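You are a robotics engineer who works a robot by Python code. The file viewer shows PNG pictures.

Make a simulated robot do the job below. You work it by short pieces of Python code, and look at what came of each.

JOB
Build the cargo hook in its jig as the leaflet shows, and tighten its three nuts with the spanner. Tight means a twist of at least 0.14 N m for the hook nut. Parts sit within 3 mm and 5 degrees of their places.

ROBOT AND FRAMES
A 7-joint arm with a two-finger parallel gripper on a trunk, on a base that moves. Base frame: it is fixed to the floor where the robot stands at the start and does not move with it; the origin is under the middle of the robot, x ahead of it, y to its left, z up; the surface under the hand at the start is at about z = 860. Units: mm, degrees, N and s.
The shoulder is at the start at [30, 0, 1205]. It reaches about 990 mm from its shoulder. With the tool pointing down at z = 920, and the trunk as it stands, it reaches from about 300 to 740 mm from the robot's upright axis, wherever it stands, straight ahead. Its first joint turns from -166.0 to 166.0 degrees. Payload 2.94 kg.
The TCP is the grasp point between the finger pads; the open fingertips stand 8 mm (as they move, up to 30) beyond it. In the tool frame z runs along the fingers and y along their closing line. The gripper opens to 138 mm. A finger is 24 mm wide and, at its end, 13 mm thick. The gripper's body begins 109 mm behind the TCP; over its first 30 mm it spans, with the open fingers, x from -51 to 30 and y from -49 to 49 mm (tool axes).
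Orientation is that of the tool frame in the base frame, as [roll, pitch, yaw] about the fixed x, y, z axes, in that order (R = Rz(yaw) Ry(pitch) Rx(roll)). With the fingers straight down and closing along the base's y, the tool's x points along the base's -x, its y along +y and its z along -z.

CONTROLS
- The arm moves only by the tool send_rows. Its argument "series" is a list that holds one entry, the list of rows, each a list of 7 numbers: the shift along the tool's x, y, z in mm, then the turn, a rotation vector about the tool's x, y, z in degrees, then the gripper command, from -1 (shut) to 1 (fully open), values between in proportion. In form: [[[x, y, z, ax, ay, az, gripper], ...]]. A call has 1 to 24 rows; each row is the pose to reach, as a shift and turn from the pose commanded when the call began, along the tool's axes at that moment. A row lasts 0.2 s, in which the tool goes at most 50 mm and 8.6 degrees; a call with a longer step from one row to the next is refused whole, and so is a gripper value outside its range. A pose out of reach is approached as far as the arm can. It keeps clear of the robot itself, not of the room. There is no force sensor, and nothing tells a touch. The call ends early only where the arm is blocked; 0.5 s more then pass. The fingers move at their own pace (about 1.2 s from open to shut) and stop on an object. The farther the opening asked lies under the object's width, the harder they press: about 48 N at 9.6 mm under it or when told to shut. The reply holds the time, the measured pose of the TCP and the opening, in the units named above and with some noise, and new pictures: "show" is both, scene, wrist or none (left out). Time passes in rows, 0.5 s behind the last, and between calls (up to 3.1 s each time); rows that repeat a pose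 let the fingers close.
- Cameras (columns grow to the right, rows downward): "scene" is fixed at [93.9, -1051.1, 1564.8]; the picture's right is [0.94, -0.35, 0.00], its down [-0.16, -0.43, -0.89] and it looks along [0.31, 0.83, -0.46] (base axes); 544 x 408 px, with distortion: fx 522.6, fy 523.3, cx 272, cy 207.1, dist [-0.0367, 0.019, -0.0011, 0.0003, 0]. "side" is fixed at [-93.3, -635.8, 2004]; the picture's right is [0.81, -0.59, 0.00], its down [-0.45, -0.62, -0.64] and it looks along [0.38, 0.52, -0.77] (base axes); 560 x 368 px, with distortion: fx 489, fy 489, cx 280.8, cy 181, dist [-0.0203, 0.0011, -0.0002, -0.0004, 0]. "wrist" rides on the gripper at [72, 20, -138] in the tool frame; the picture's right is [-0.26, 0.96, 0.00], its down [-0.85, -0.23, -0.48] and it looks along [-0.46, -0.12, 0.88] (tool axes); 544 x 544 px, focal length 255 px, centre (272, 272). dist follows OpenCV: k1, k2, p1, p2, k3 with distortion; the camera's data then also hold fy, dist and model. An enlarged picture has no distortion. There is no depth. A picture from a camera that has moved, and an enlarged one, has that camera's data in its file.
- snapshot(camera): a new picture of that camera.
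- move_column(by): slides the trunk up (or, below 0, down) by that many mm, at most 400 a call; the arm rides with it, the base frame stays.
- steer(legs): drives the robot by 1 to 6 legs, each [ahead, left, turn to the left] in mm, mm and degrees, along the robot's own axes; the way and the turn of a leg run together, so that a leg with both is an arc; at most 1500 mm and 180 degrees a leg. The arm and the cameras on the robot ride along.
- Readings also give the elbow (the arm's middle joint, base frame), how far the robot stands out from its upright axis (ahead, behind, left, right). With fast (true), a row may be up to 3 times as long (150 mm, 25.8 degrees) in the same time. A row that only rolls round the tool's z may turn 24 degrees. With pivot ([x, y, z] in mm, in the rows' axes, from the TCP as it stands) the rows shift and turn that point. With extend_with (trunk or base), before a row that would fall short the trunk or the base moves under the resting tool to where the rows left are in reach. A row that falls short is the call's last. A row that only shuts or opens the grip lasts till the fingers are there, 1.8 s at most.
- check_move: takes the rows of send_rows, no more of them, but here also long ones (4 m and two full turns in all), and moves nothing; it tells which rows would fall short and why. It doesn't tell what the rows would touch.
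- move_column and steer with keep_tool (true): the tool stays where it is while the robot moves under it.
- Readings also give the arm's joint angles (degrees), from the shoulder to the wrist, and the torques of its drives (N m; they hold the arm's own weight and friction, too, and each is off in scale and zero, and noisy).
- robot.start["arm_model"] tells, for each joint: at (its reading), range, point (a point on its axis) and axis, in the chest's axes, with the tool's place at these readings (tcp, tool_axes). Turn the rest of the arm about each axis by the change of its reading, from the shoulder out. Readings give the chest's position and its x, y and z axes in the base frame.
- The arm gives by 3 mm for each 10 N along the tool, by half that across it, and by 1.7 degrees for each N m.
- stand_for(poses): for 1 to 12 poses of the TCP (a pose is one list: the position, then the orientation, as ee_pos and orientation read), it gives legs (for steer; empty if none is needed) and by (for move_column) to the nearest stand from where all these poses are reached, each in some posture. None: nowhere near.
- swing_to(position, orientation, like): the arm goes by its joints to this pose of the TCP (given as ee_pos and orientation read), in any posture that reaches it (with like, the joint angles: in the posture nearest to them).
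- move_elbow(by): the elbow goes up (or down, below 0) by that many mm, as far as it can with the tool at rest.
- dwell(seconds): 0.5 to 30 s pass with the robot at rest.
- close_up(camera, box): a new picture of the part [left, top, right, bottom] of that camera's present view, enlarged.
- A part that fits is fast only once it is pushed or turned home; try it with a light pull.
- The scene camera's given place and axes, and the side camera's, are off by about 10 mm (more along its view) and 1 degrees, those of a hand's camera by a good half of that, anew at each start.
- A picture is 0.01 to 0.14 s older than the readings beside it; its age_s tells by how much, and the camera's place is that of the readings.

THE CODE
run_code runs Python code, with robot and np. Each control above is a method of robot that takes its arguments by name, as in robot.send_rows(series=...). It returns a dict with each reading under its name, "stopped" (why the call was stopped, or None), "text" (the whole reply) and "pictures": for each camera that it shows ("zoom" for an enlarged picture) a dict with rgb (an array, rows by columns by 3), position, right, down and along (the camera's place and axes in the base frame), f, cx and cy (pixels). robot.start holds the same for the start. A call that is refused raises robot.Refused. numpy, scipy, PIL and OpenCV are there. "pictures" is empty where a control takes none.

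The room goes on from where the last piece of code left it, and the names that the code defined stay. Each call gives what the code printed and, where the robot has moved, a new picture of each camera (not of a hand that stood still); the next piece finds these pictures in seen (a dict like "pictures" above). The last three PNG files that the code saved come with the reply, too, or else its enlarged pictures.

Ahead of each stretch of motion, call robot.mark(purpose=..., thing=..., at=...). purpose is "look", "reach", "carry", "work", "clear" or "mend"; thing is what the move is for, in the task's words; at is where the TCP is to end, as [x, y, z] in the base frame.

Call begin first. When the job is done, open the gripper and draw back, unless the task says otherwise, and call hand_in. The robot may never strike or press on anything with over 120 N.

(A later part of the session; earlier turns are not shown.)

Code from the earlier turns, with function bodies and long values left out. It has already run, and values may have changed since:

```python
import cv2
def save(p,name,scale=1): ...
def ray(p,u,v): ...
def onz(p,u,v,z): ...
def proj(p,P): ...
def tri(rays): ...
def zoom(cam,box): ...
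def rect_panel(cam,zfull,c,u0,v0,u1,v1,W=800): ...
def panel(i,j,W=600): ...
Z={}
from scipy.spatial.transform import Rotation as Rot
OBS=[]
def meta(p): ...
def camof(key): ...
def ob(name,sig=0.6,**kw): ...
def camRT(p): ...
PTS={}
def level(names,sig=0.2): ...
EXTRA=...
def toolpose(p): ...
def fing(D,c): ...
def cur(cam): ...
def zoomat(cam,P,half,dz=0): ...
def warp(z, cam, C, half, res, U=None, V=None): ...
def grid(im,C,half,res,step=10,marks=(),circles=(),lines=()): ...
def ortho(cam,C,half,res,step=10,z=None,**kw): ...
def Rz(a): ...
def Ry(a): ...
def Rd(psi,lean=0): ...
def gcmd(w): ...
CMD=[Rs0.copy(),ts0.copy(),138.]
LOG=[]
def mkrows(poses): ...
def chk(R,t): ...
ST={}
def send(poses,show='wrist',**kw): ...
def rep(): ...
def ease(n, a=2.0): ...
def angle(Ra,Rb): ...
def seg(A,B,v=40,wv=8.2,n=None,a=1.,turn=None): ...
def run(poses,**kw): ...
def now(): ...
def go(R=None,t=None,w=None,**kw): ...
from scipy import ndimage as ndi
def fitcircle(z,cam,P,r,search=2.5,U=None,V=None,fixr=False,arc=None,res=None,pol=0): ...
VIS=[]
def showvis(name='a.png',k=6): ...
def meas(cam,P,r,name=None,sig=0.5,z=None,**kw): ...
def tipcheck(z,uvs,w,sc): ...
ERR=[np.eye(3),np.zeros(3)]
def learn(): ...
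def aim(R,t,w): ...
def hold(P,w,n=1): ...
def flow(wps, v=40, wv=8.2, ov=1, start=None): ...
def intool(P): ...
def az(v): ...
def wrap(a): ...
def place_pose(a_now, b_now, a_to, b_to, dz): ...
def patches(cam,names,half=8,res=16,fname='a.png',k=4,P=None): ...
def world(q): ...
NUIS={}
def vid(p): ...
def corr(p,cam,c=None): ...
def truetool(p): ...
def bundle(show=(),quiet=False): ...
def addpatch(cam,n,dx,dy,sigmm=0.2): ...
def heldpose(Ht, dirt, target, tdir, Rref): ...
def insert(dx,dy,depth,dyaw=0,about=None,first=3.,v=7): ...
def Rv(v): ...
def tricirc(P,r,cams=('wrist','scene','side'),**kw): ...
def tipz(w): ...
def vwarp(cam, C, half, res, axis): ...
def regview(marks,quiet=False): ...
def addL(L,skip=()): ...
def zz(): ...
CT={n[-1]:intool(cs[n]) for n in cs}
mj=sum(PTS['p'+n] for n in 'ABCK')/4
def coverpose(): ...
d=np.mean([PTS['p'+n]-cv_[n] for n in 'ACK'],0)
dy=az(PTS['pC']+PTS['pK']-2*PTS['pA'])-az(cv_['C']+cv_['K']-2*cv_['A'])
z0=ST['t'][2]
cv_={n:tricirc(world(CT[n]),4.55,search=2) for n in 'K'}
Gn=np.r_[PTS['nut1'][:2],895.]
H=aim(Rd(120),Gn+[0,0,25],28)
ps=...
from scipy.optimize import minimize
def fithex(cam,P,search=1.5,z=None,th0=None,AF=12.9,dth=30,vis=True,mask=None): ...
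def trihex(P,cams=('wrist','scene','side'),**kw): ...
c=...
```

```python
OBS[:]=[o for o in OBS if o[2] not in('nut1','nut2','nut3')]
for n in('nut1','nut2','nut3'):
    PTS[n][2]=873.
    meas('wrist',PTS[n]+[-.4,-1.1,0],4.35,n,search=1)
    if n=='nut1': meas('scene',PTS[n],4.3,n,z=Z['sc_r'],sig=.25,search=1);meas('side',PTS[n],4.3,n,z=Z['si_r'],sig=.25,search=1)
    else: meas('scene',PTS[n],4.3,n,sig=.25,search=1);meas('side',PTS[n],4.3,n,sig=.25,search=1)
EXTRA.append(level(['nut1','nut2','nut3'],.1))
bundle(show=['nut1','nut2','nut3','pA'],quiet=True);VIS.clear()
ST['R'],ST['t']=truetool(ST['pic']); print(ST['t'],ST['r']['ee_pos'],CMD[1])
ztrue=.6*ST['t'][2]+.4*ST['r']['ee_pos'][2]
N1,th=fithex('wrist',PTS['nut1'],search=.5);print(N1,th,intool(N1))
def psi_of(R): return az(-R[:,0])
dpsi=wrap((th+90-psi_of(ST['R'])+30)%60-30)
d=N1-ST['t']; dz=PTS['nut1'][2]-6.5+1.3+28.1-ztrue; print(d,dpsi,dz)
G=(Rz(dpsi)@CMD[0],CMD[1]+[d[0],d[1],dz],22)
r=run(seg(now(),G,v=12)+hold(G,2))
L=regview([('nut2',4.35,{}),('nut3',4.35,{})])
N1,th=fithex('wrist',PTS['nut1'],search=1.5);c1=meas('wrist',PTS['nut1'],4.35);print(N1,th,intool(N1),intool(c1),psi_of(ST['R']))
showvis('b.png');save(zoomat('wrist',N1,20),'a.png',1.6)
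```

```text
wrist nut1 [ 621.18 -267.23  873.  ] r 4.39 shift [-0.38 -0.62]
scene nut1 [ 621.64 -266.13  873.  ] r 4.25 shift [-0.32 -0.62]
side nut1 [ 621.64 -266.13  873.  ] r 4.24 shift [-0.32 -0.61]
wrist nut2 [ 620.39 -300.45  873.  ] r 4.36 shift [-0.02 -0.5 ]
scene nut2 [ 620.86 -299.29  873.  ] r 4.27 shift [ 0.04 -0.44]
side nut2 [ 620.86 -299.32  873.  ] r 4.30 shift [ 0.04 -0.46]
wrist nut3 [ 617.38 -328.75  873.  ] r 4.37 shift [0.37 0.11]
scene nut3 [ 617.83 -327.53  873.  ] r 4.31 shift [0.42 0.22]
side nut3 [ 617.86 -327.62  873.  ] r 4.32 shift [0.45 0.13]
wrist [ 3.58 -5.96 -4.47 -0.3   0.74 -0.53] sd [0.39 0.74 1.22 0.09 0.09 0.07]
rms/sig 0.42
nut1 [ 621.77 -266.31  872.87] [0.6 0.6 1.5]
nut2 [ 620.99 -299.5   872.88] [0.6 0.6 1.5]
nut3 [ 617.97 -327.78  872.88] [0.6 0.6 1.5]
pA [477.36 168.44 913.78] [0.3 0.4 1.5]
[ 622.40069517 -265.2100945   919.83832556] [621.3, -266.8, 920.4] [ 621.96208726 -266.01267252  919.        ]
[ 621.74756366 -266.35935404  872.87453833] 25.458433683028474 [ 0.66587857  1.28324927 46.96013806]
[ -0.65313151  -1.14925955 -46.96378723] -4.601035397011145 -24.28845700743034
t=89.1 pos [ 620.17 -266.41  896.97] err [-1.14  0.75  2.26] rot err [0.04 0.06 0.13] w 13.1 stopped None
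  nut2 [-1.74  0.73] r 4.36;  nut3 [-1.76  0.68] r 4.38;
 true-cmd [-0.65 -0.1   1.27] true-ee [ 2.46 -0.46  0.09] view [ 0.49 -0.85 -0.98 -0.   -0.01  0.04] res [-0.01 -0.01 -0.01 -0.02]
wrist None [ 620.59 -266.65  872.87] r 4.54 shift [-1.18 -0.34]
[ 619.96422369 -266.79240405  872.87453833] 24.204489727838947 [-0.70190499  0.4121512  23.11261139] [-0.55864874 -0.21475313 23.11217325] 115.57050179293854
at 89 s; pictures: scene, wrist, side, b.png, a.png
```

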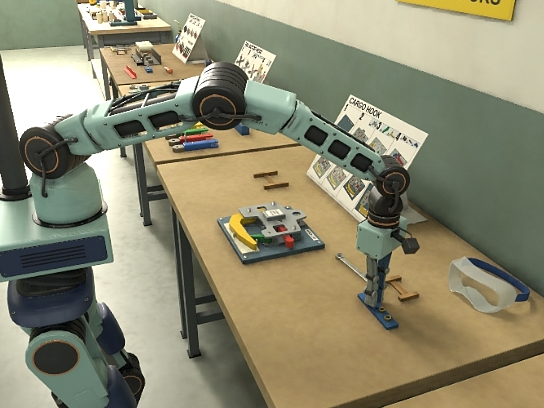

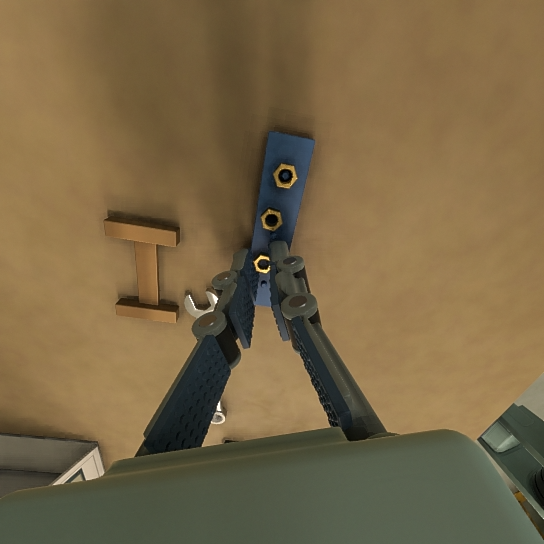

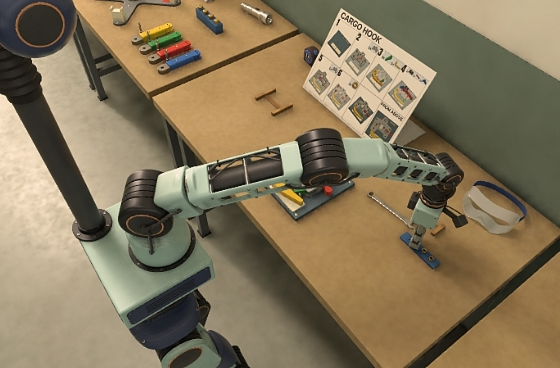

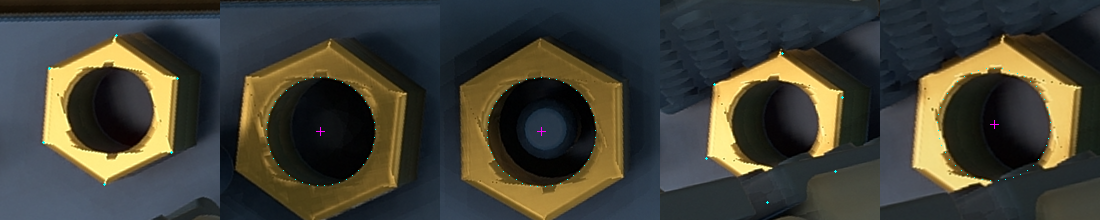

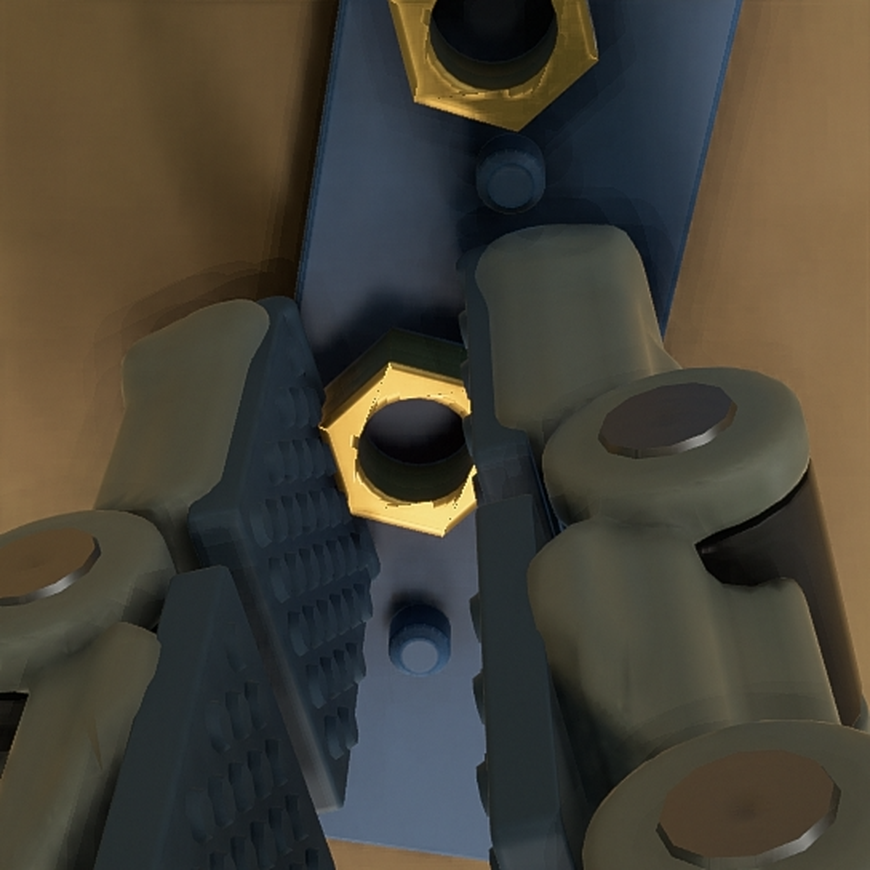

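```python
NT=np.array([-.65,.05,23.1]); VIS.clear()
def nutcarry(stud,psi,NT):
    Rp=Rd(psi); tp=np.r_[PTS[stud][:2],PTS[stud][2]+4+6.5]-Rp@NT
    H=aim(Rp,tp,2)
    ps=flow([(CMD[0],CMD[1]+[0,0,62],2,dict(v=24)),(H[0],H[1]+[0,0,14],2,dict(ov=2)),(H[0],H[1],2,dict(v=8,ov=0))],v=42)
    c=robot.check_move(series=[mkrows(ps)])['text'];print(len(ps),c)
    assert 'every row' in c
    return ps,tp
ERR[1]=np.array([0,.3,1.])
ps,tp=nutcarry('pC',160,NT)
robot.mark(purpose='carry',thing='first nut',at=[float(x) for x in tp-[0,0,5]])
r=run(ps); print(r['text'])
PTS['cK']=np.r_[PTS['pK'][:2],903.9];PTS['cBig']=np.array([593.9,111.9,903.9])
L=regview([('pA',3.0,{}),('pB',3.0,{}),('cK',4.55,{})])
N1,th=fithex('wrist',world(NT),search=1);print(N1,PTS['pC']-world(NT),intool(N1))
showvis('b.png');save(zoomat('wrist',world(NT),20),'a.png',1.6)
save(np.hstack([zoomat('scene',world(NT),15)['rgb'][:369],zoomat('side',world(NT),15)['rgb']]),'c.png',1.6)
```

```text
13 every row is in reach
t=92.0 pos [557.96  34.1  946.59] err [ 0.22 -0.88  0.19] rot err [ 0.17  0.16 -0.08] w 13.1 stopped None
clock: 92.0
ee_pos: [557.5, 34.6, 947.7]
orientation: [-179.8, 0.1, -20.2]
grip_width: 13.1
joint angles: [18.5, 46.6, 31.2, 95.2, -30.7, 47.1, -133.7]
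joint torques: [-0.17, -12.36, 4.55, -7.25, -0.21, -0.1, -0.08]
elbow: [303.4, -73.6, 1437.4]
joints allow a turn about the tool's z of: [360.0, -60.0]
trunk travel left (down, up): [-431.0, 23.0]
robot x, y, heading: [-1.7, -0.8, 0.0]
stands out: [643.0, 283.0, 283.0, 283.0]
chest position: [0.7, 0.6, 1210.5]
chest axes: [[1.0, 0.0, -0.0001], [0.0, 1.0, -0.0001], [0.0001, 0.0001, 1.0]]
  pA [1.79 2.45] r 2.93;  pB [-0.47 -2.77] r 2.96;  cK [-2.37 -1.4 ] r 4.57;
 true-cmd [1.75 1.35 0.99] true-ee [ 1.99  1.74 -0.3 ] view [ 1.53  2.23  0.8   0.16 -0.35  0.54] res [ 4.97 -0.03 -0.18  0.03 -0.14 -0.01]
[559.49981299  36.29664828 924.29532622] [ -1.8225201   -1.17580315 -10.49126873] [-0.00893444  0.1843994  23.0999307 ]
at 92 s; pictures: scene, wrist, side, b.png, a.png, c.png
```

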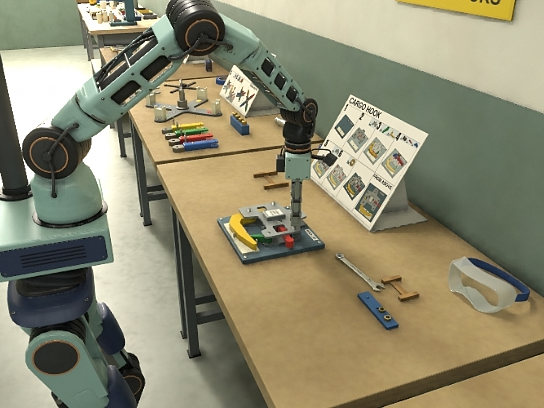

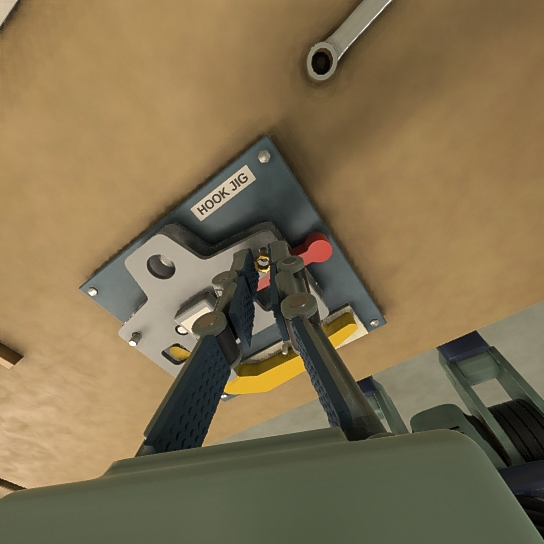

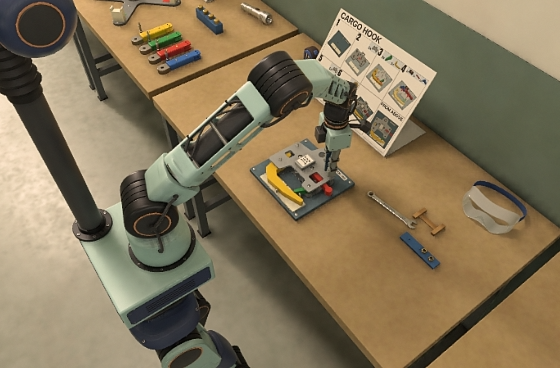

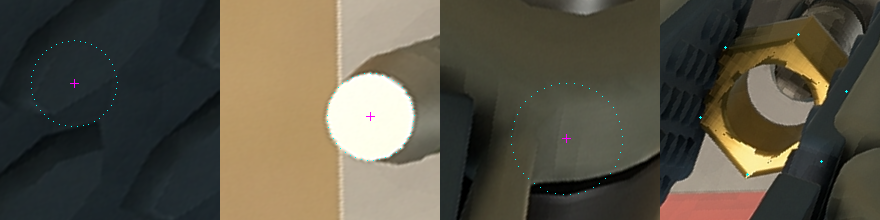

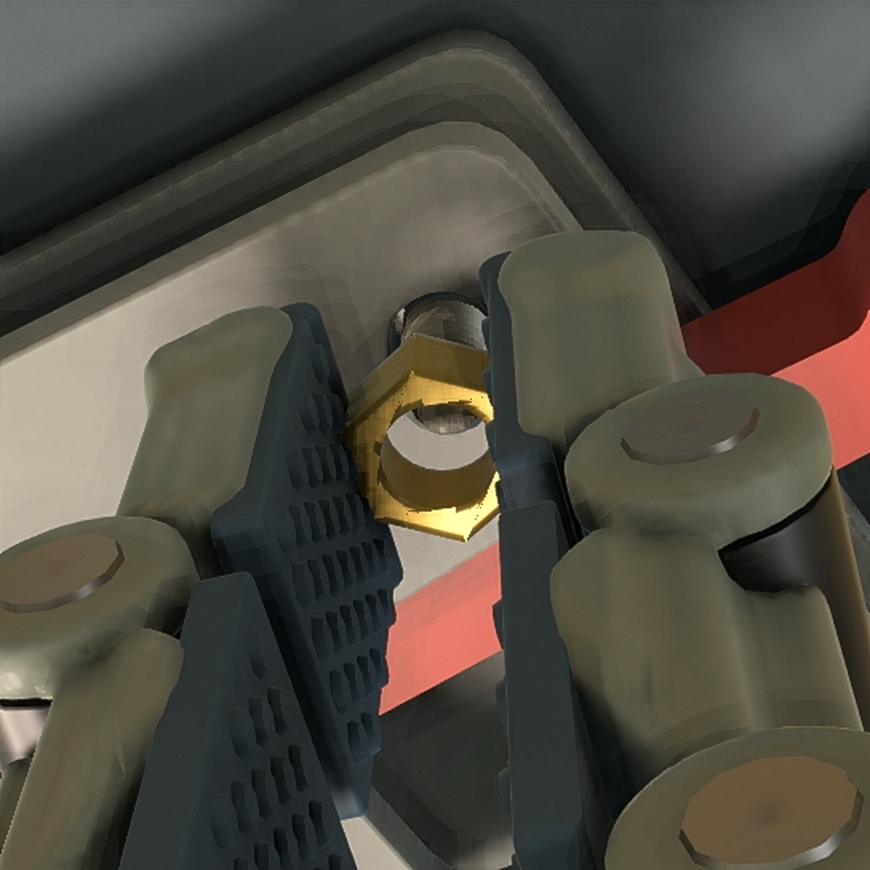

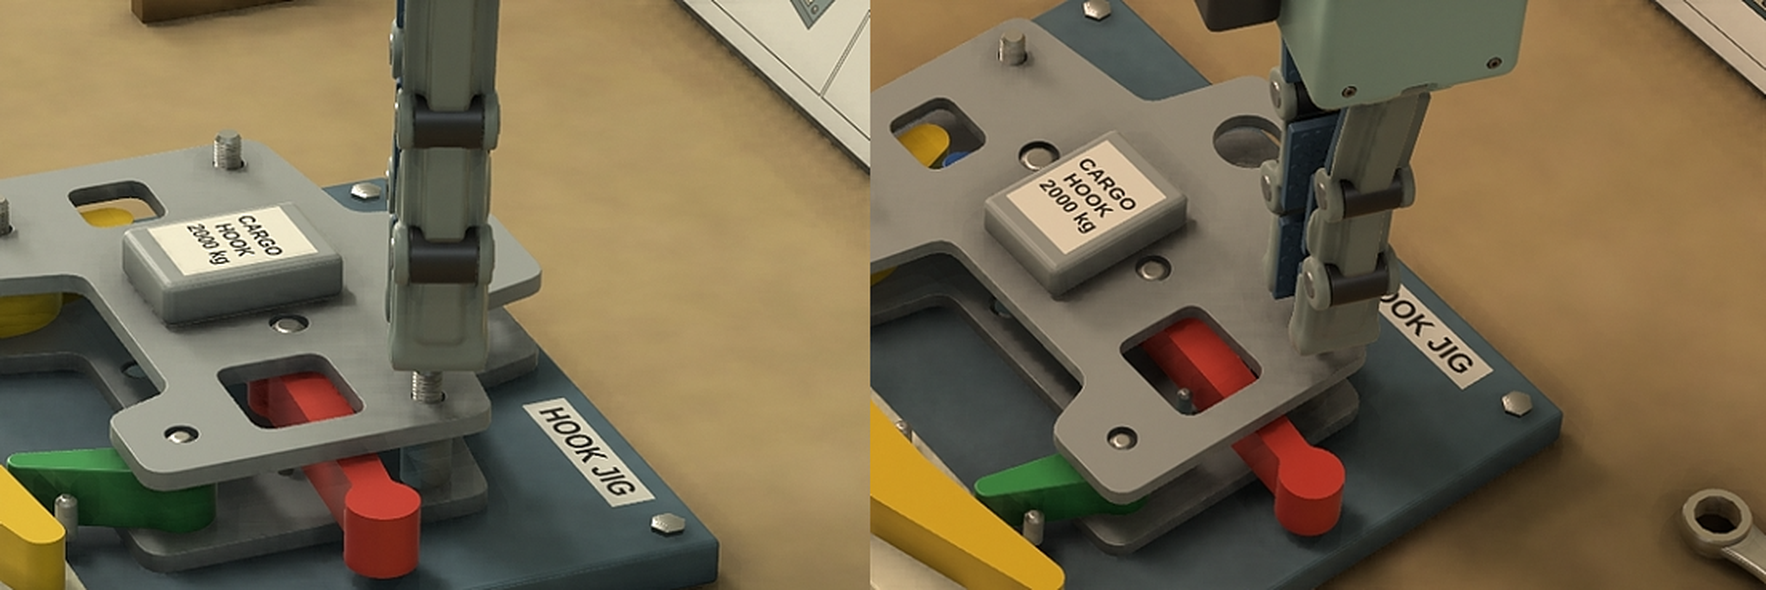

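```python
from matplotlib.path import Path as MPath
```

```text
Traceback (most recent call last):
  File "code67", line 2, in <module>
    from matplotlib.path import Path as MPath
ModuleNotFoundError: No module named 'matplotlib'
at 92 s; pictures: none, as the robot has not moved
```

```python
GM=np.zeros((544,544),np.uint8)
cv2.fillPoly(GM,[np.int32([(225,240),(256,240),(262,360),(236,385),(208,450),(120,465),(160,380),(186,310),(205,272)]),np.int32([(266,232),(300,232),(312,255),(324,295),(345,350),(400,440),(330,440),(272,350)]),np.int32([(0,485),(105,462),(340,420),(470,424),(544,530),(544,544),(0,544)])],1)
def visible(P,r):
    p=corr(ST['pic'],'wrist'); a=np.linspace(0,6.28,12)
    q=proj(p,np.array(P)+np.c_[np.cos(a),np.sin(a),0*a]*(r+1))
    if q.min()<3 or q.max()>540: return False
    return not GM[q[:,1].astype(int),q[:,0].astype(int)].any()
PTS['knob']=np.array([529.4,-.5,896.7]);PTS['cR']=np.r_[PTS['pR'][:2],903.9];PTS['cL']=np.r_[PTS['pL'][:2],903.9]
for n in 'ABC': PTS['s'+n]=PTS['p'+n].copy()
LMK={'cBig':(11.4,{}),'knob':(9.96,dict(arc=(-230,40))),'cK':(4.55,{}),'cR':(5.4,{}),'cL':(6.4,{}),'sA':(3.0,{}),'sB':(3.0,{})}
L=regview([]);VIS.clear()
for n,(r_,kw) in LMK.items():
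    for c in('side','scene'):
        if (c,n) in [('scene','cBig'),('side','cBig'),('scene','cL')]: continue
        k=dict(kw)
        if n[0]=='s' and c=='scene': k=dict(arc=(-30,150),fixr=True)
        meas(c,PTS[n],r_,n,search=1,sig=.3,**k)
for n,(r_,kw) in LMK.items():
    if visible(PTS[n],r_): meas('wrist',PTS[n],r_,n,search=3,**kw)
showvis('b.png',8)
patches('wrist',['B2','B3','B4'],res=20,fname='a.png')
```

```text
true-cmd [-0.04 -0.61  0.97] true-ee [ 0.2  -0.22 -0.33] view [-0.26  0.28  0.78  0.    0.    0.  ] res []
side knob [529.5   -0.52 896.7 ] r 9.99 shift [ 0.1  -0.02]
scene knob [529.57  -0.59 896.7 ] r 9.98 shift [ 0.17 -0.09]
side cK [487.3   38.75 903.9 ] r 4.62 shift [0.01 0.09]
scene cK [487.22  38.63 903.9 ] r 4.58 shift [-0.07 -0.04]
side cR [536.72  87.23 903.9 ] r 5.59 shift [-0.  -0.1]
scene cR [536.69  86.98 903.9 ] r 5.54 shift [-0.03 -0.35]
side cL [536.06 145.31 903.9 ] r 6.63 shift [0.33 0.07]
side sA [477.45 168.44 913.78] r 2.95 shift [ 0.09 -0.  ]
scene sA [477.13 168.29 913.78] r 3.00 shift [-0.23 -0.14]
side sB [555.37 185.45 913.77] r 2.97 shift [0.14 0.09]
scene sB [555.04 185.27 913.77] r 3.00 shift [-0.19 -0.09]
wrist cBig [593.7  110.33 903.9 ] r 11.40 shift [-0.2  -1.57]
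wrist sB [554.73 182.69 913.77] r 2.95 shift [-0.5  -2.67]
at 92 s; pictures: b.png, a.png
```

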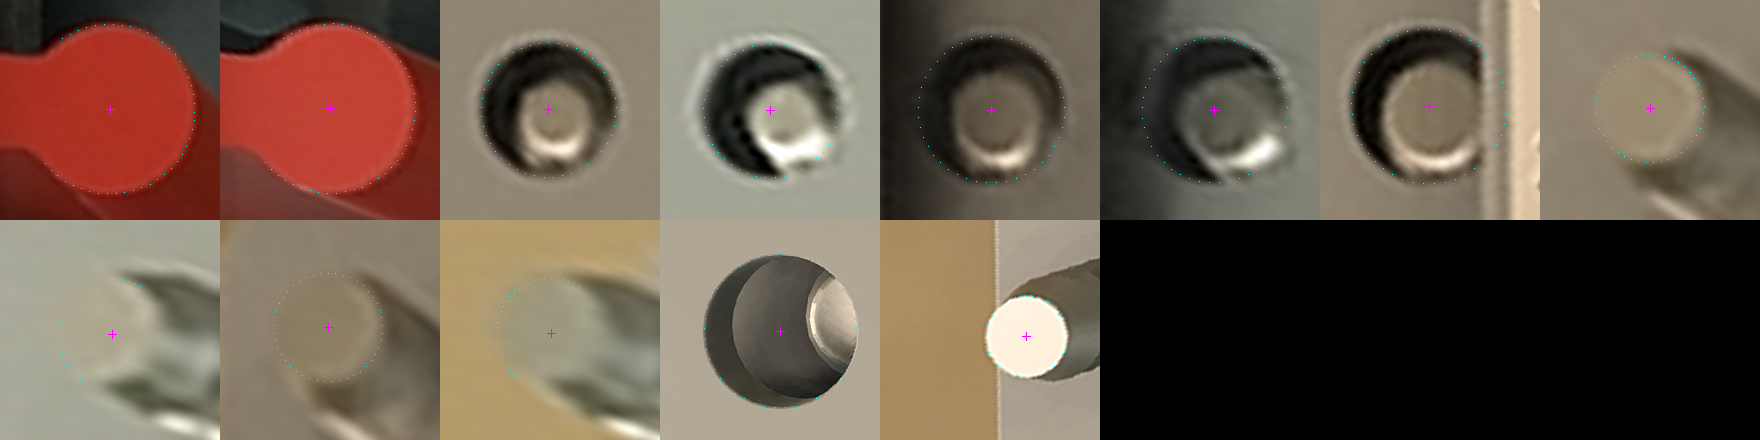

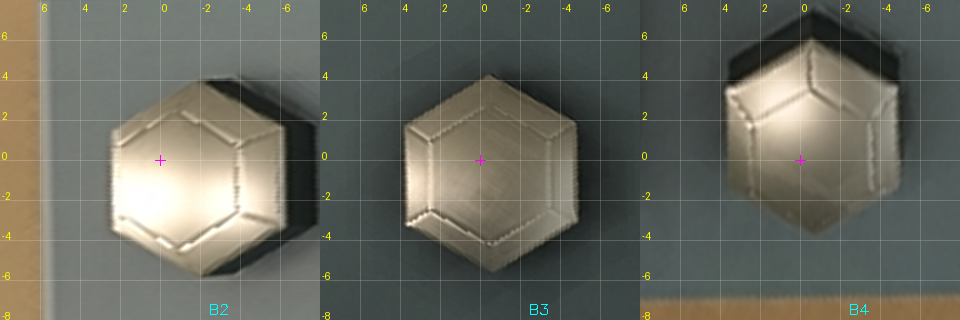

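```python
meas('wrist',PTS['knob'],9.96,'knob',search=2,arc=(-130,40))
addpatch('wrist','B2',-.9,-1.75,.3);addpatch('wrist','B3',-.65,-.55,.3)
EXTRA.append(level(['sA','sB','pA'],.1));EXTRA.append(level(['cK','cR','cL','cBig'],.1))
bundle(show=['sA','sB','pC','cK','cR','cL','cBig','knob'],quiet=True)
ST['R'],ST['t']=truetool(ST['pic']);print(ST['t'],NUIS[vid(ST['pic'])].round(2))
Nw=world(NT); print('nut',Nw,'to stud',PTS['pC']-Nw, 'tilt',np.degrees(Rot.from_matrix(ST['R']@Rd(160).T).as_rotvec()))
C=PTS['pC']
im=np.hstack([ortho('wrist',C,10,30,2,circles=[(*C[:2],3.0)]),ortho('wrist',np.r_[C[:2],903.9],10,30,2,circles=[(*C[:2],4.55)]),ortho('wrist',Nw,10,30,2,circles=[(*Nw[:2],4.35)])])
save(im,'a.png');VIS.clear()
```

```text
wrist knob [529.46  -1.12 896.7 ] r 9.88 shift [ 0.06 -0.62]
wrist [ 3.56 -6.04 -4.55 -0.33  0.73 -0.52] sd [0.37 0.73 1.22 0.09 0.09 0.07]
rms/sig 0.42
sA [477.2 168.3 913.6] [0.3 0.4 1.5]
sB [555.07 185.17 913.61] [0.3 0.4 1.5]
pC [557.04  35.36 913.63] [0.4 0.4 1.5]
cK [487.25  38.75 903.57] [0.4 0.4 1.5]
cR [536.74  87.22 903.56] [0.4 0.4 1.5]
cL [536.07 145.33 903.57] [0.4 0.4 1.5]
cBig [594.37 111.92 903.57] [0.4 0.4 1.5]
knob [529.49  -0.59 896.47] [0.4 0.4 1.5]
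[558.55127493  34.68999297 948.74394291] [ 0.59  0.59  2.15  0.04  0.03 -0.05]
nut [557.84674703  34.94816142 925.64693034] to stud [ -0.80754947   0.4153437  -12.01793058] tilt [ 0.20167196  0.191312   -0.13216309]
at 92 s; pictures: a.png
```

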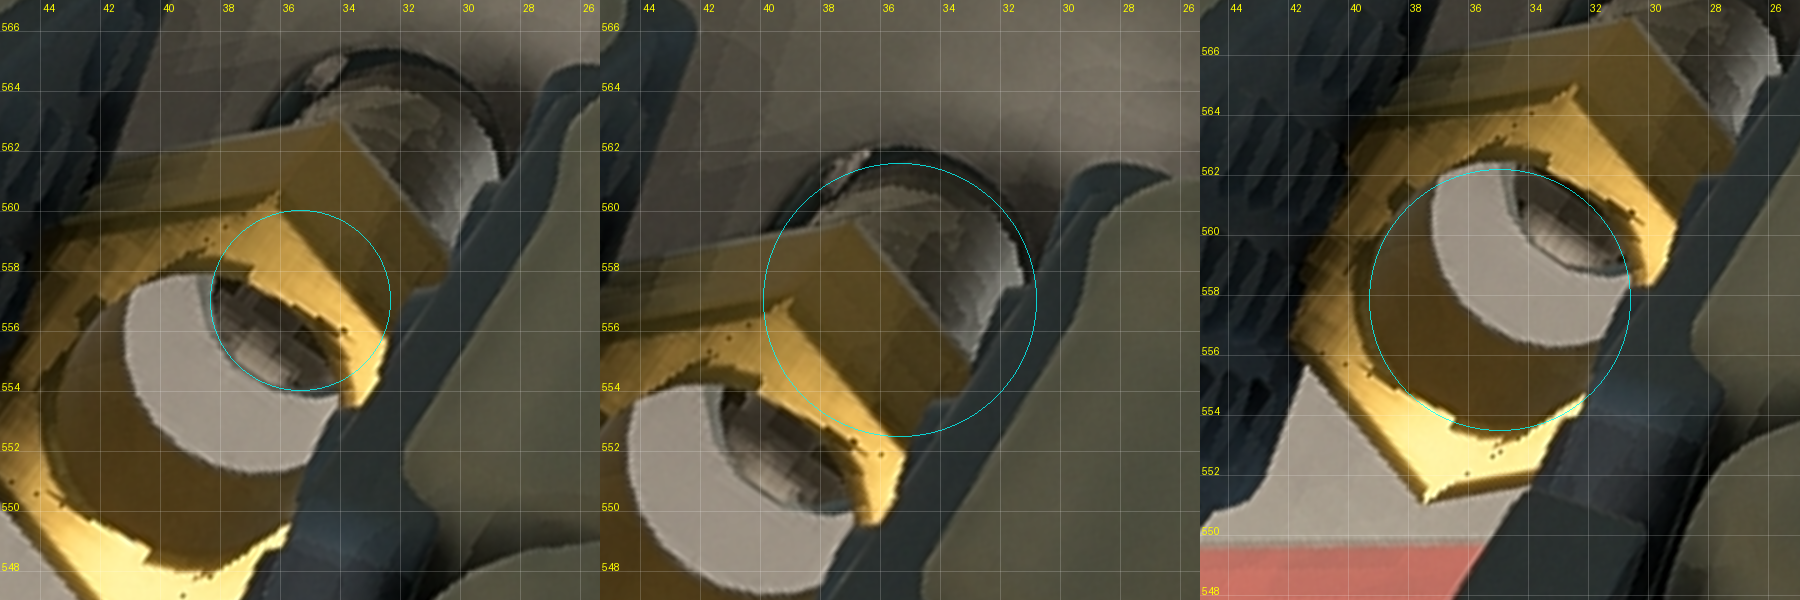

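```python
LMK['cR']=(5.55,{});LMK['cL']=(6.6,{})
def reg(extra=(),skip=(),quiet=True):
    m=[(n,r_,dict(kw,search=3)) for n,(r_,kw) in LMK.items() if n not in skip and visible(PTS[n],r_)]+list(extra)
    print([a[0] for a in m],end='')
    return regview(m,quiet=quiet)
def nutview(P,name='a.png'):
    save(np.hstack([cv2.resize(zoomat('wrist',P,15)['rgb'],(600,600)),ortho('wrist',P,10,30,2,circles=[(*P[:2],4.35)])]),name)
r=insert(-.8,.4,9,v=2.5,first=2)
L=reg(extra=[('knob',9.96,dict(arc=(-130,20)))]); Nw=world(NT); print('nut',Nw,'to stud',PTS['pC']-Nw)
showvis('b.png');nutview(Nw)
```

```text
t=93.3 pos [557.54  35.73 939.52] err [0.59 0.34 2.11] rot err [ 0.02  0.19 -0.15] w 12.7 stopped None
went down 9.23 of 9 dtq [-0.61  0.74  1.67 -0.05  0.3  -0.87  0.01]
['cBig', 'sB', 'knob']
 true-cmd [0.8  0.29 2.42] true-ee [ 0.14  0.38 -0.18] view [ 0.2  -0.05  0.3   0.07  0.   -0.06] res [ 0.08  0.03 -0.06 -0.   -0.02 -0.03]
nut [557.0362047   35.89186922 916.72542217] to stud [ 0.00299286 -0.5283641  -3.09642242]
at 93 s; pictures: scene, wrist, side, b.png, a.png
```

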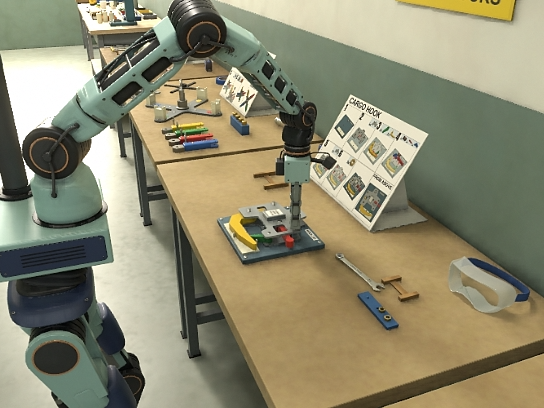

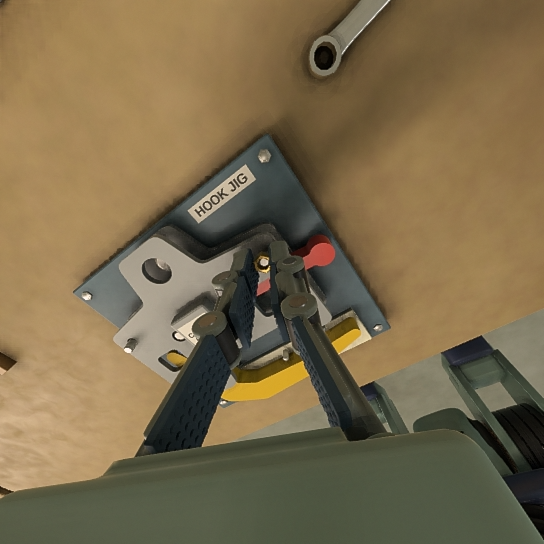

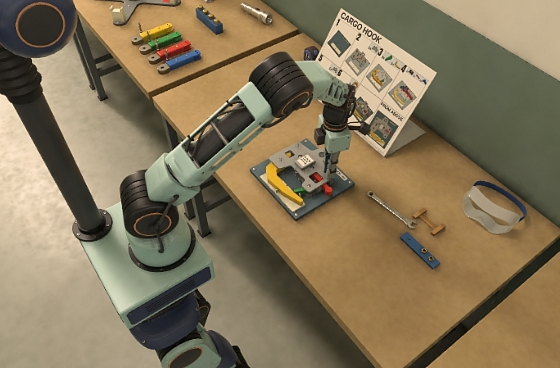

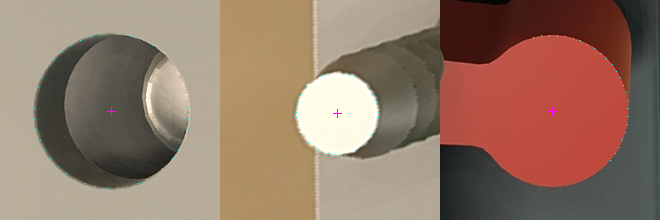

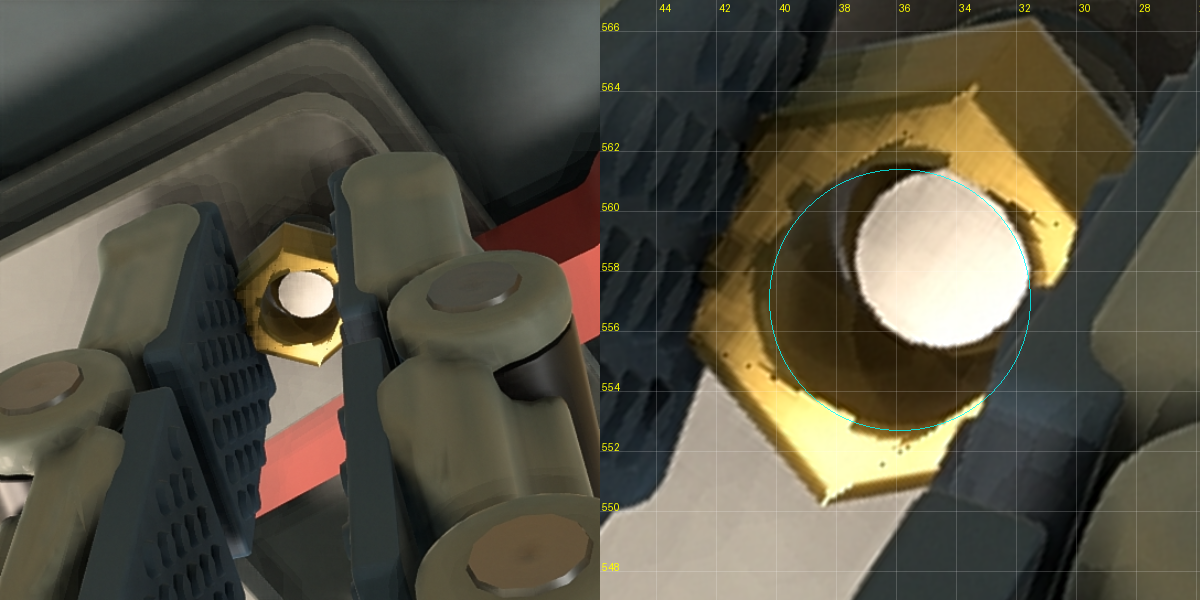

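```python
r=insert(0,-.3,3.5,v=2,first=2)
L=reg(extra=[('knob',9.96,dict(arc=(-130,20)))]); Nw=world(NT); print('nut',Nw,'to stud',PTS['pC']-Nw)
VIS.clear();nutview(Nw)
```

```text
t=94.1 pos [557.48  35.68 939.51] err [0.53 0.59 5.61] rot err [ 0.06  0.16 -0.11] w 13.1 stopped None
went down 0.31 of 3.5 dtq [ 0.86  2.33 -1.73  1.4  -0.14  0.08 -0.02]
['cBig', 'sB', 'knob']
 true-cmd [0.6  0.22 5.08] true-ee [-0.05  0.   -1.02] view [ 0.07 -0.37 -0.53  0.01  0.02 -0.11] res [ 0.1   0.02 -0.05 -0.01 -0.03 -0.02]
nut [556.84914169  35.50676594 915.88308094] to stud [ 0.19005586 -0.14326082 -2.25408118]
at 94 s; pictures: scene, wrist, side, a.png
```

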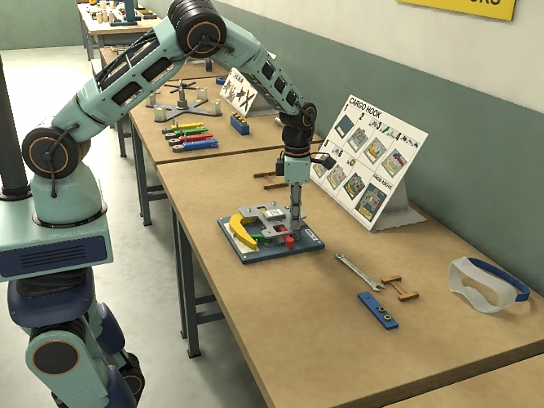

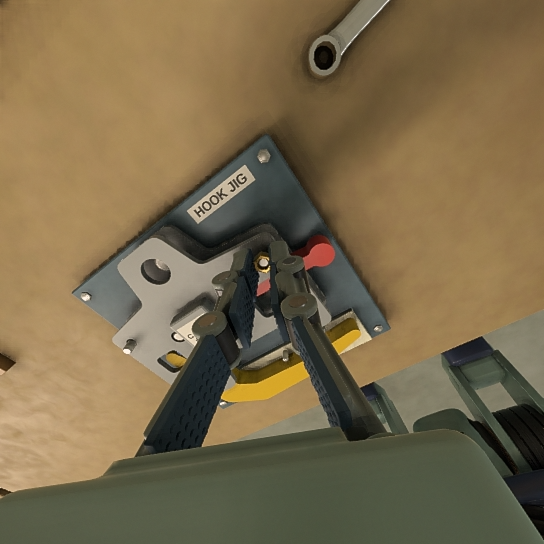

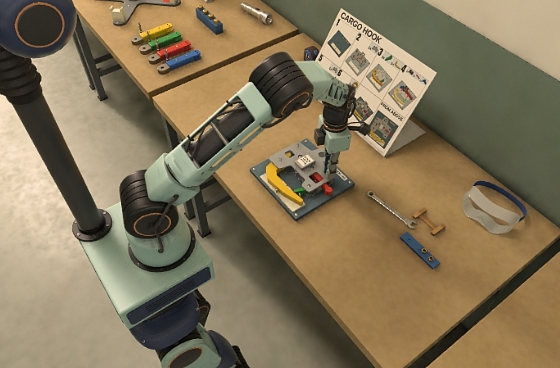

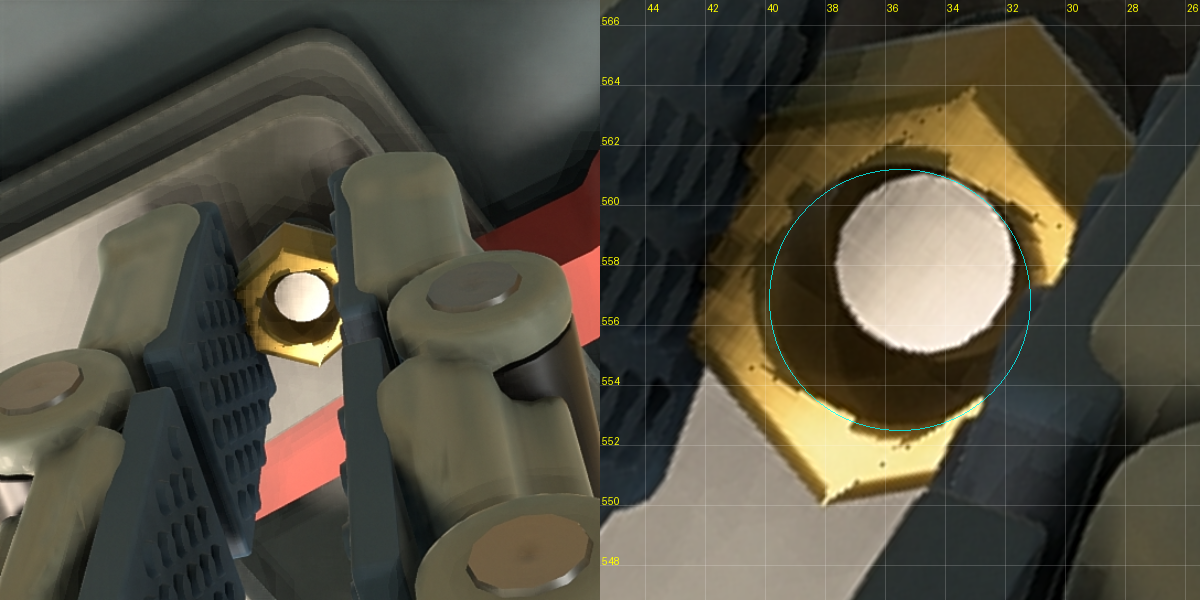

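```python
def sendraw(rows,Rend,tend,wend,**kw):
    r=robot.send_rows(series=[rows],show='wrist',**kw)
    CMD[0],CMD[1],CMD[2]=Rend.copy(),np.array(tend,float),wend
    p=r['pictures']['wrist']; Rm,tm=toolpose(p); ST.update(r=r,R=Rm,t=tm,w=r['grip_width'],pic=p)
    LOG.append(dict(cmd=(CMD[0].copy(),CMD[1].copy(),CMD[2]),R=Rm,t=tm,ee=np.array(r['ee_pos']),ori=r['orientation'],w=r['grip_width'],q=r['joint angles'],tq=r['joint torques'],clock=r['clock']))
    if r['stopped']: print('STOPPED',r['text'])
    return r
def rollprof(deg,step=23.8):
    n=1
    while np.diff(np.r_[0,ease(n,1.)]).max()*abs(deg)>step: n+=1
    return ease(n,1.)*deg
def roll(deg,w=None,pivot=None,step=23.8):
    w=CMD[2] if w is None else w
    rows=[[0,0,0,0,0,float(a),gcmd(w)] for a in rollprof(deg,step)]
    Re=CMD[0]@Rz(deg); te=CMD[1].copy(); kw={}
    if pivot is not None:
        pv=np.array(pivot,float); te=CMD[1]+CMD[0]@pv-Re@pv; kw=dict(pivot=[float(x) for x in pv])
    r=sendraw(rows,Re,te,w,**kw); rep(); return r
robot.mark(purpose='work',thing='first nut',at=[float(x) for x in CMD[1]])
try: r=roll(300,pivot=[-.65,0,0])
except robot.Refused as e:
    print('refused',e); r=roll(300)
print(r['joint angles'],r['joint torques'])
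L=reg(); Nw=world(NT); print('nut',Nw,'to stud',PTS['pC']-Nw)
showvis('b.png');nutview(Nw)
```

```text
t=97.3 pos [557.1   36.52 938.87] err [0.27 0.79 4.97] rot err [ 0.04 -0.09  0.36] w 13.1 stopped None
[-31.6, 50.5, -39.4, 95.5, 40.5, 49.0, 114.5] [-1.16, -10.19, -3.27, -6.28, 0.45, -0.42, -0.05]
['cBig', 'cR', 'cL', 'sA', 'sB']
 true-cmd [ 0.2  -0.26  4.15] true-ee [-0.07  0.07 -0.25] view [-0.07 -1.05 -0.82  0.    0.01  0.6 ] res [ 0.04 -0.01  0.   -0.04 -0.12 -0.09  0.03  0.06  0.03  0.05]
nut [556.60745785  35.02316536 914.95095535] to stud [ 0.43173971  0.34033976 -1.32195559]
at 97 s; pictures: scene, wrist, side, b.png, a.png
```

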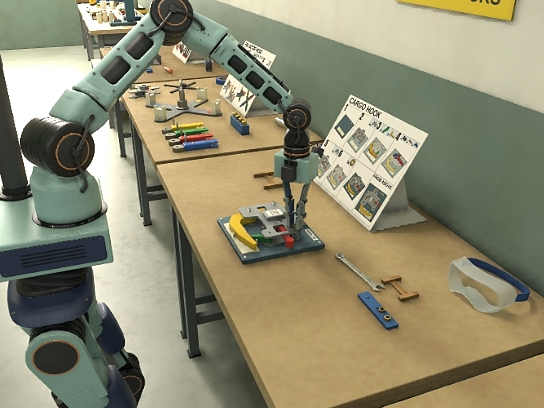

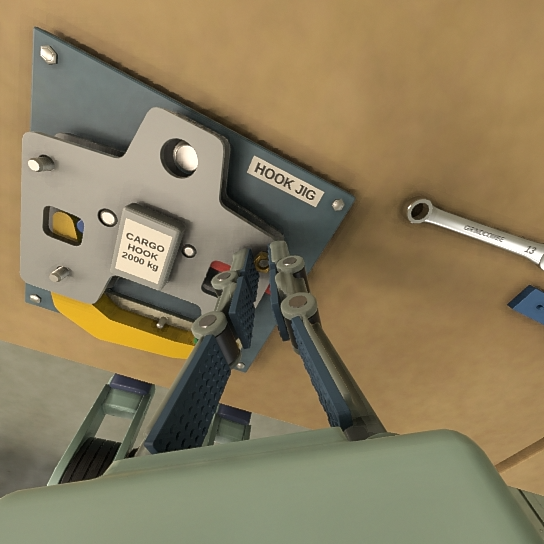

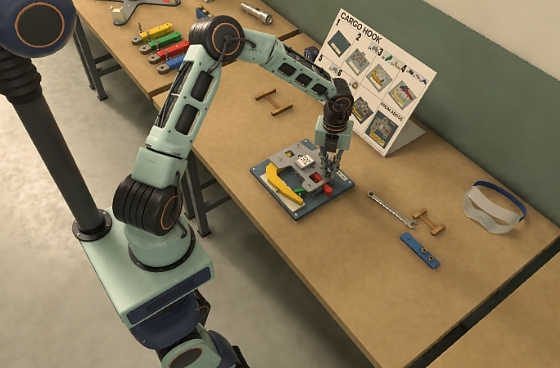

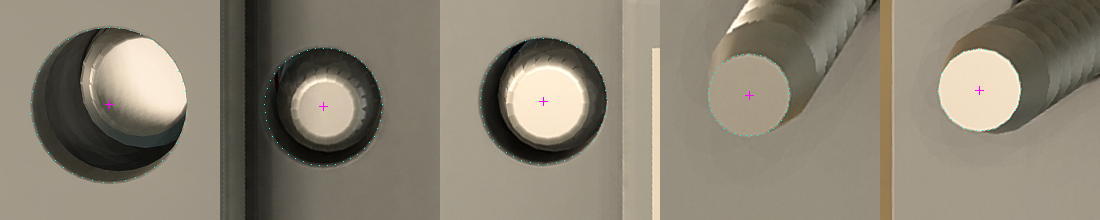

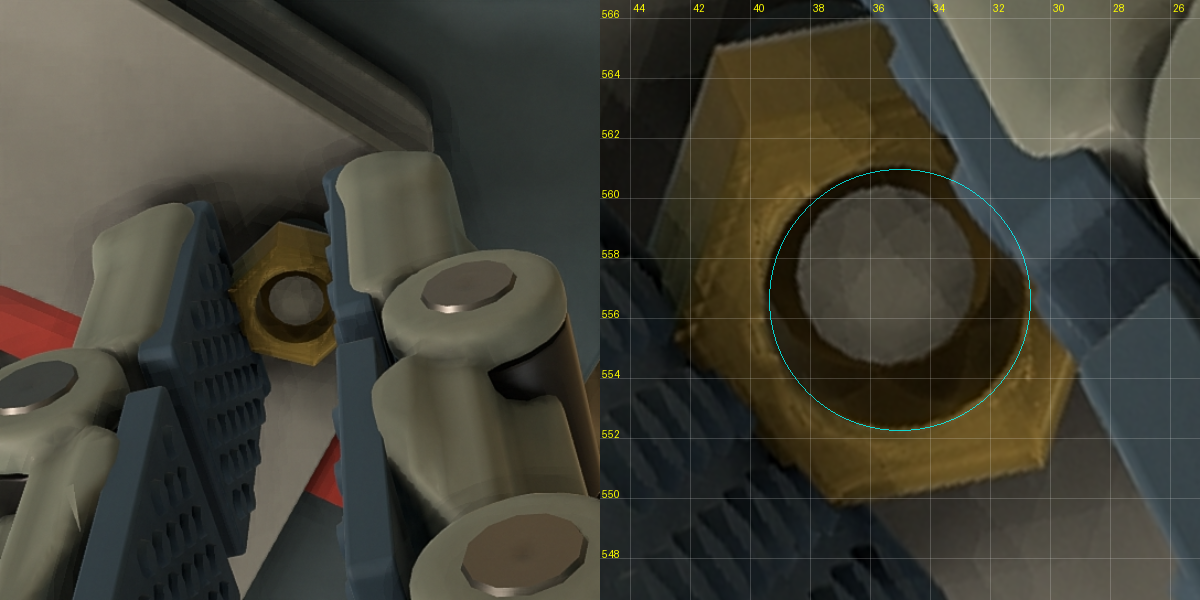

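```python
def windback(deg,shift=(0,0,0),w=23):
    # open in place, roll back; the small shift rides on the last rows
    rows=[[0,0,0,0,0,0,gcmd(w)]]+[[0,0,0,0,0,float(a),gcmd(w)] for a in rollprof(-deg)]
    sh=np.array(shift,float)
    if np.linalg.norm(sh)>0: rows[-1][:3]=[float(x) for x in CMD[0].T@sh]; rows.insert(-1,[0,0,0,0,0,float(-deg+5),gcmd(w)])
    r=sendraw(rows,CMD[0]@Rz(-deg),CMD[1]+sh,w); rep(); return r
def screw(deg,w=2):
    rows=[[0,0,0,0,0,0,gcmd(w)]]+[[0,0,0,0,0,float(a),gcmd(w)] for a in rollprof(deg)]
    r=sendraw(rows,CMD[0]@Rz(deg),CMD[1],w); rep(); print('  q',r['joint angles'],'tq7',r['joint torques'][6]); return r
def nutz(stud,zg,cams=('wrist',),th0=None):
    # height of the nut's top from the parallax between its hexagon and the stud's axis
    out=[]
    for c in cams:
        A=PTS[stud].copy(); z=zoomat(c,A,14); o=corr(z,c)['position']
        if c=='wrist':
            T,_=fitcircle(z,c,A,2.97,search=1.5,fixr=True); A[:2]=T[:2]
        Q,th=fithex(c,np.r_[A[:2],zg],search=1.5,z=z,th0=th0,dth=9 if th0 is not None else 30)
        d=(Q-o)/(Q-o)[2]; k=((A-Q)[:2]@d[:2])/(d[:2]@d[:2]); out.append((c,round(zg+k,2),'side',round(float(np.linalg.norm((Q+k*d-A)[:2])),2),'th',round(th,1)))
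        if c=='wrist': print('stud in tool',intool(A).round(2))
    print(out); return out
r=windback(300)
L=reg(extra=[('knob',9.96,dict(arc=(-130,20)))]);VIS.clear()
o=nutz('pC',915.); print(psi_of(ST['R']),ST['t'])
showvis('b.png');nutview(np.r_[PTS['pC'][:2],o[0][1]])
```

```text
t=101.0 pos [557.1   37.31 934.68] err [0.27 1.58 0.78] rot err [-0.08  0.13  0.22] w 22.6 stopped None
['cBig', 'sB', 'knob']
 true-cmd [0.4  0.16 0.98] true-ee [ 1.34 -1.21 -0.82] view [ 0.13 -1.41  0.2   0.06  0.03 -0.31] res [ 0.13 -0.02 -0.09  0.01 -0.   -0.03]
stud in tool [ 0.13  0.41 21.25]
[('wrist', np.float64(914.95), 'side', 0.01, 'th', np.float64(8.7))]
159.90205416711348 [557.23733219  35.89111457 934.87935322]
at 101 s; pictures: scene, wrist, side, b.png, a.png
```

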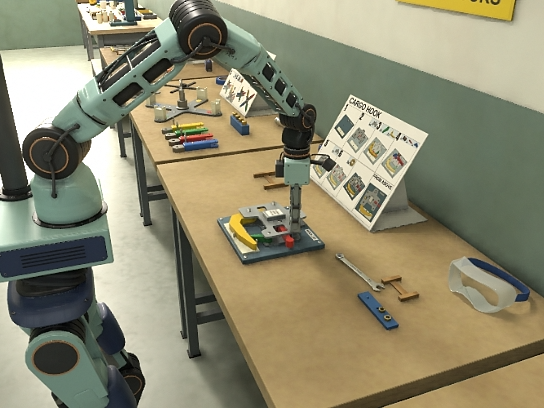

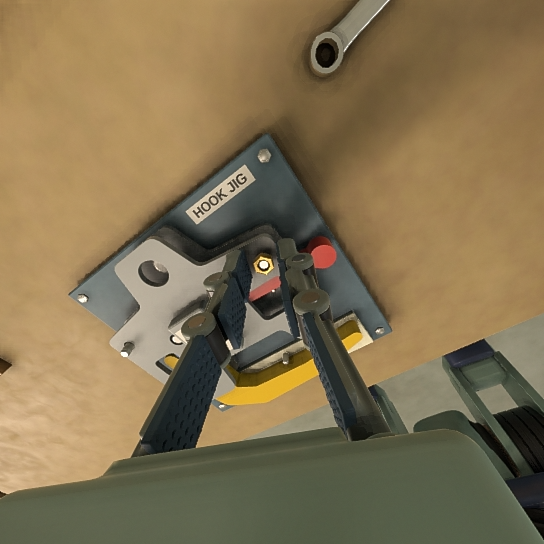

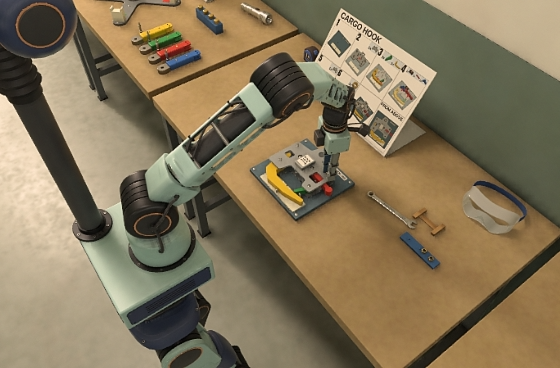

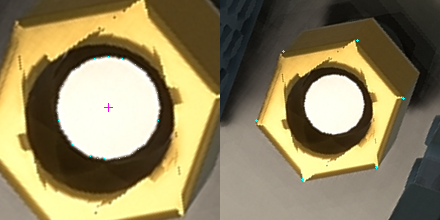

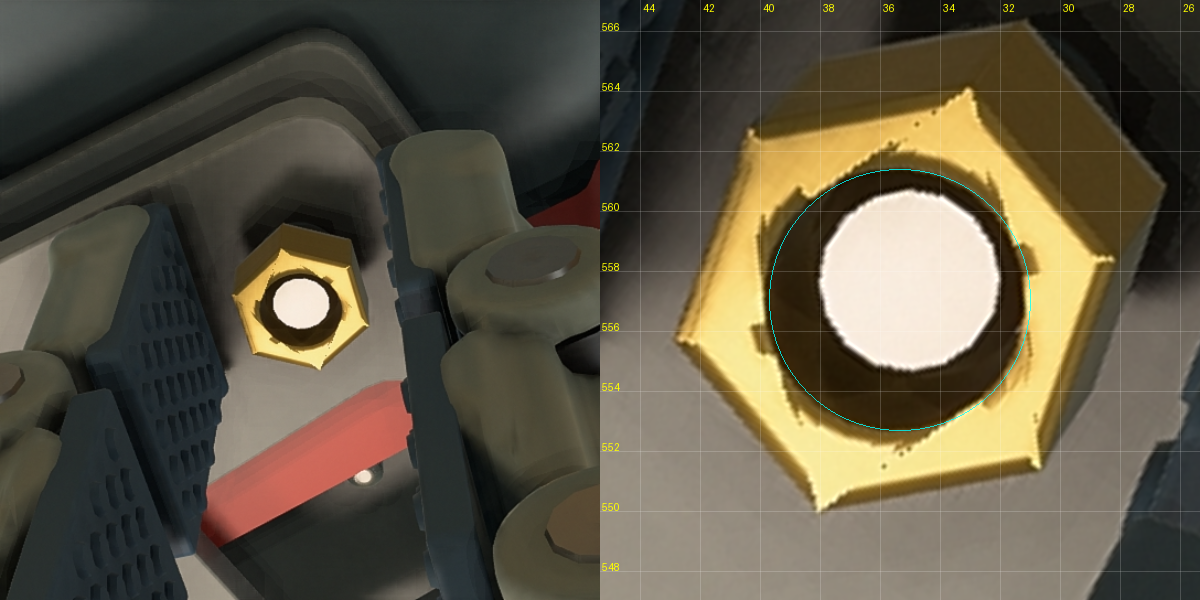

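```python
VIS.clear()
r=screw(330)
r=windback(360); print(r['joint angles'])
L=reg();VIS.clear(); o=nutz('pC',913.8); print(psi_of(ST['R']),ST['t'])
mis=(o[0][5]-psi_of(ST['R'])-90+30)%60-30; print('mis',mis)
if not r['stopped'] and abs(mis)<6 and np.hypot(*(ST['t']-PTS['pC'])[:2])<1.3:
    r=screw(360)
    r=windback(360)
    L=reg(); o=nutz('pC',912.6); print(psi_of(ST['R']),ST['t'])
showvis('b.png')
```

```text
t=105.1 pos [557.3   36.5  933.66] err [ 0.47  0.78 -0.24] rot err [ 0.02  0.35 -0.2 ] w 12.6 stopped None
  q [-34.9, 53.5, -44.9, 95.3, 46.3, 51.7, 141.5] tq7 -0.15
t=109.1 pos [556.84  37.33 935.25] err [0.   1.6  1.35] rot err [-0.26 -0.02  0.19] w 22.7 stopped None
[22.0, 49.8, 36.9, 95.8, -38.6, 47.7, -158.0]
['cBig', 'cL', 'sA', 'sB']
 true-cmd [-0.47  0.96  0.01] true-ee [0.37 0.49 0.52] view [-0.47 -0.63 -1.33  0.    0.    0.  ] res [ 2.49 -0.42  2.34 -0.92  2.5  -1.34  3.22 -1.08]
stud in tool [ 0.18 -0.35 20.29]
[('wrist', np.float64(913.79), 'side', 0.08, 'th', np.float64(39.4))]
-169.81142558266336 [556.3661001   36.69035639 933.91822527]
mis -0.7885744173366334
at 109 s; pictures: scene, wrist, side, b.png
```

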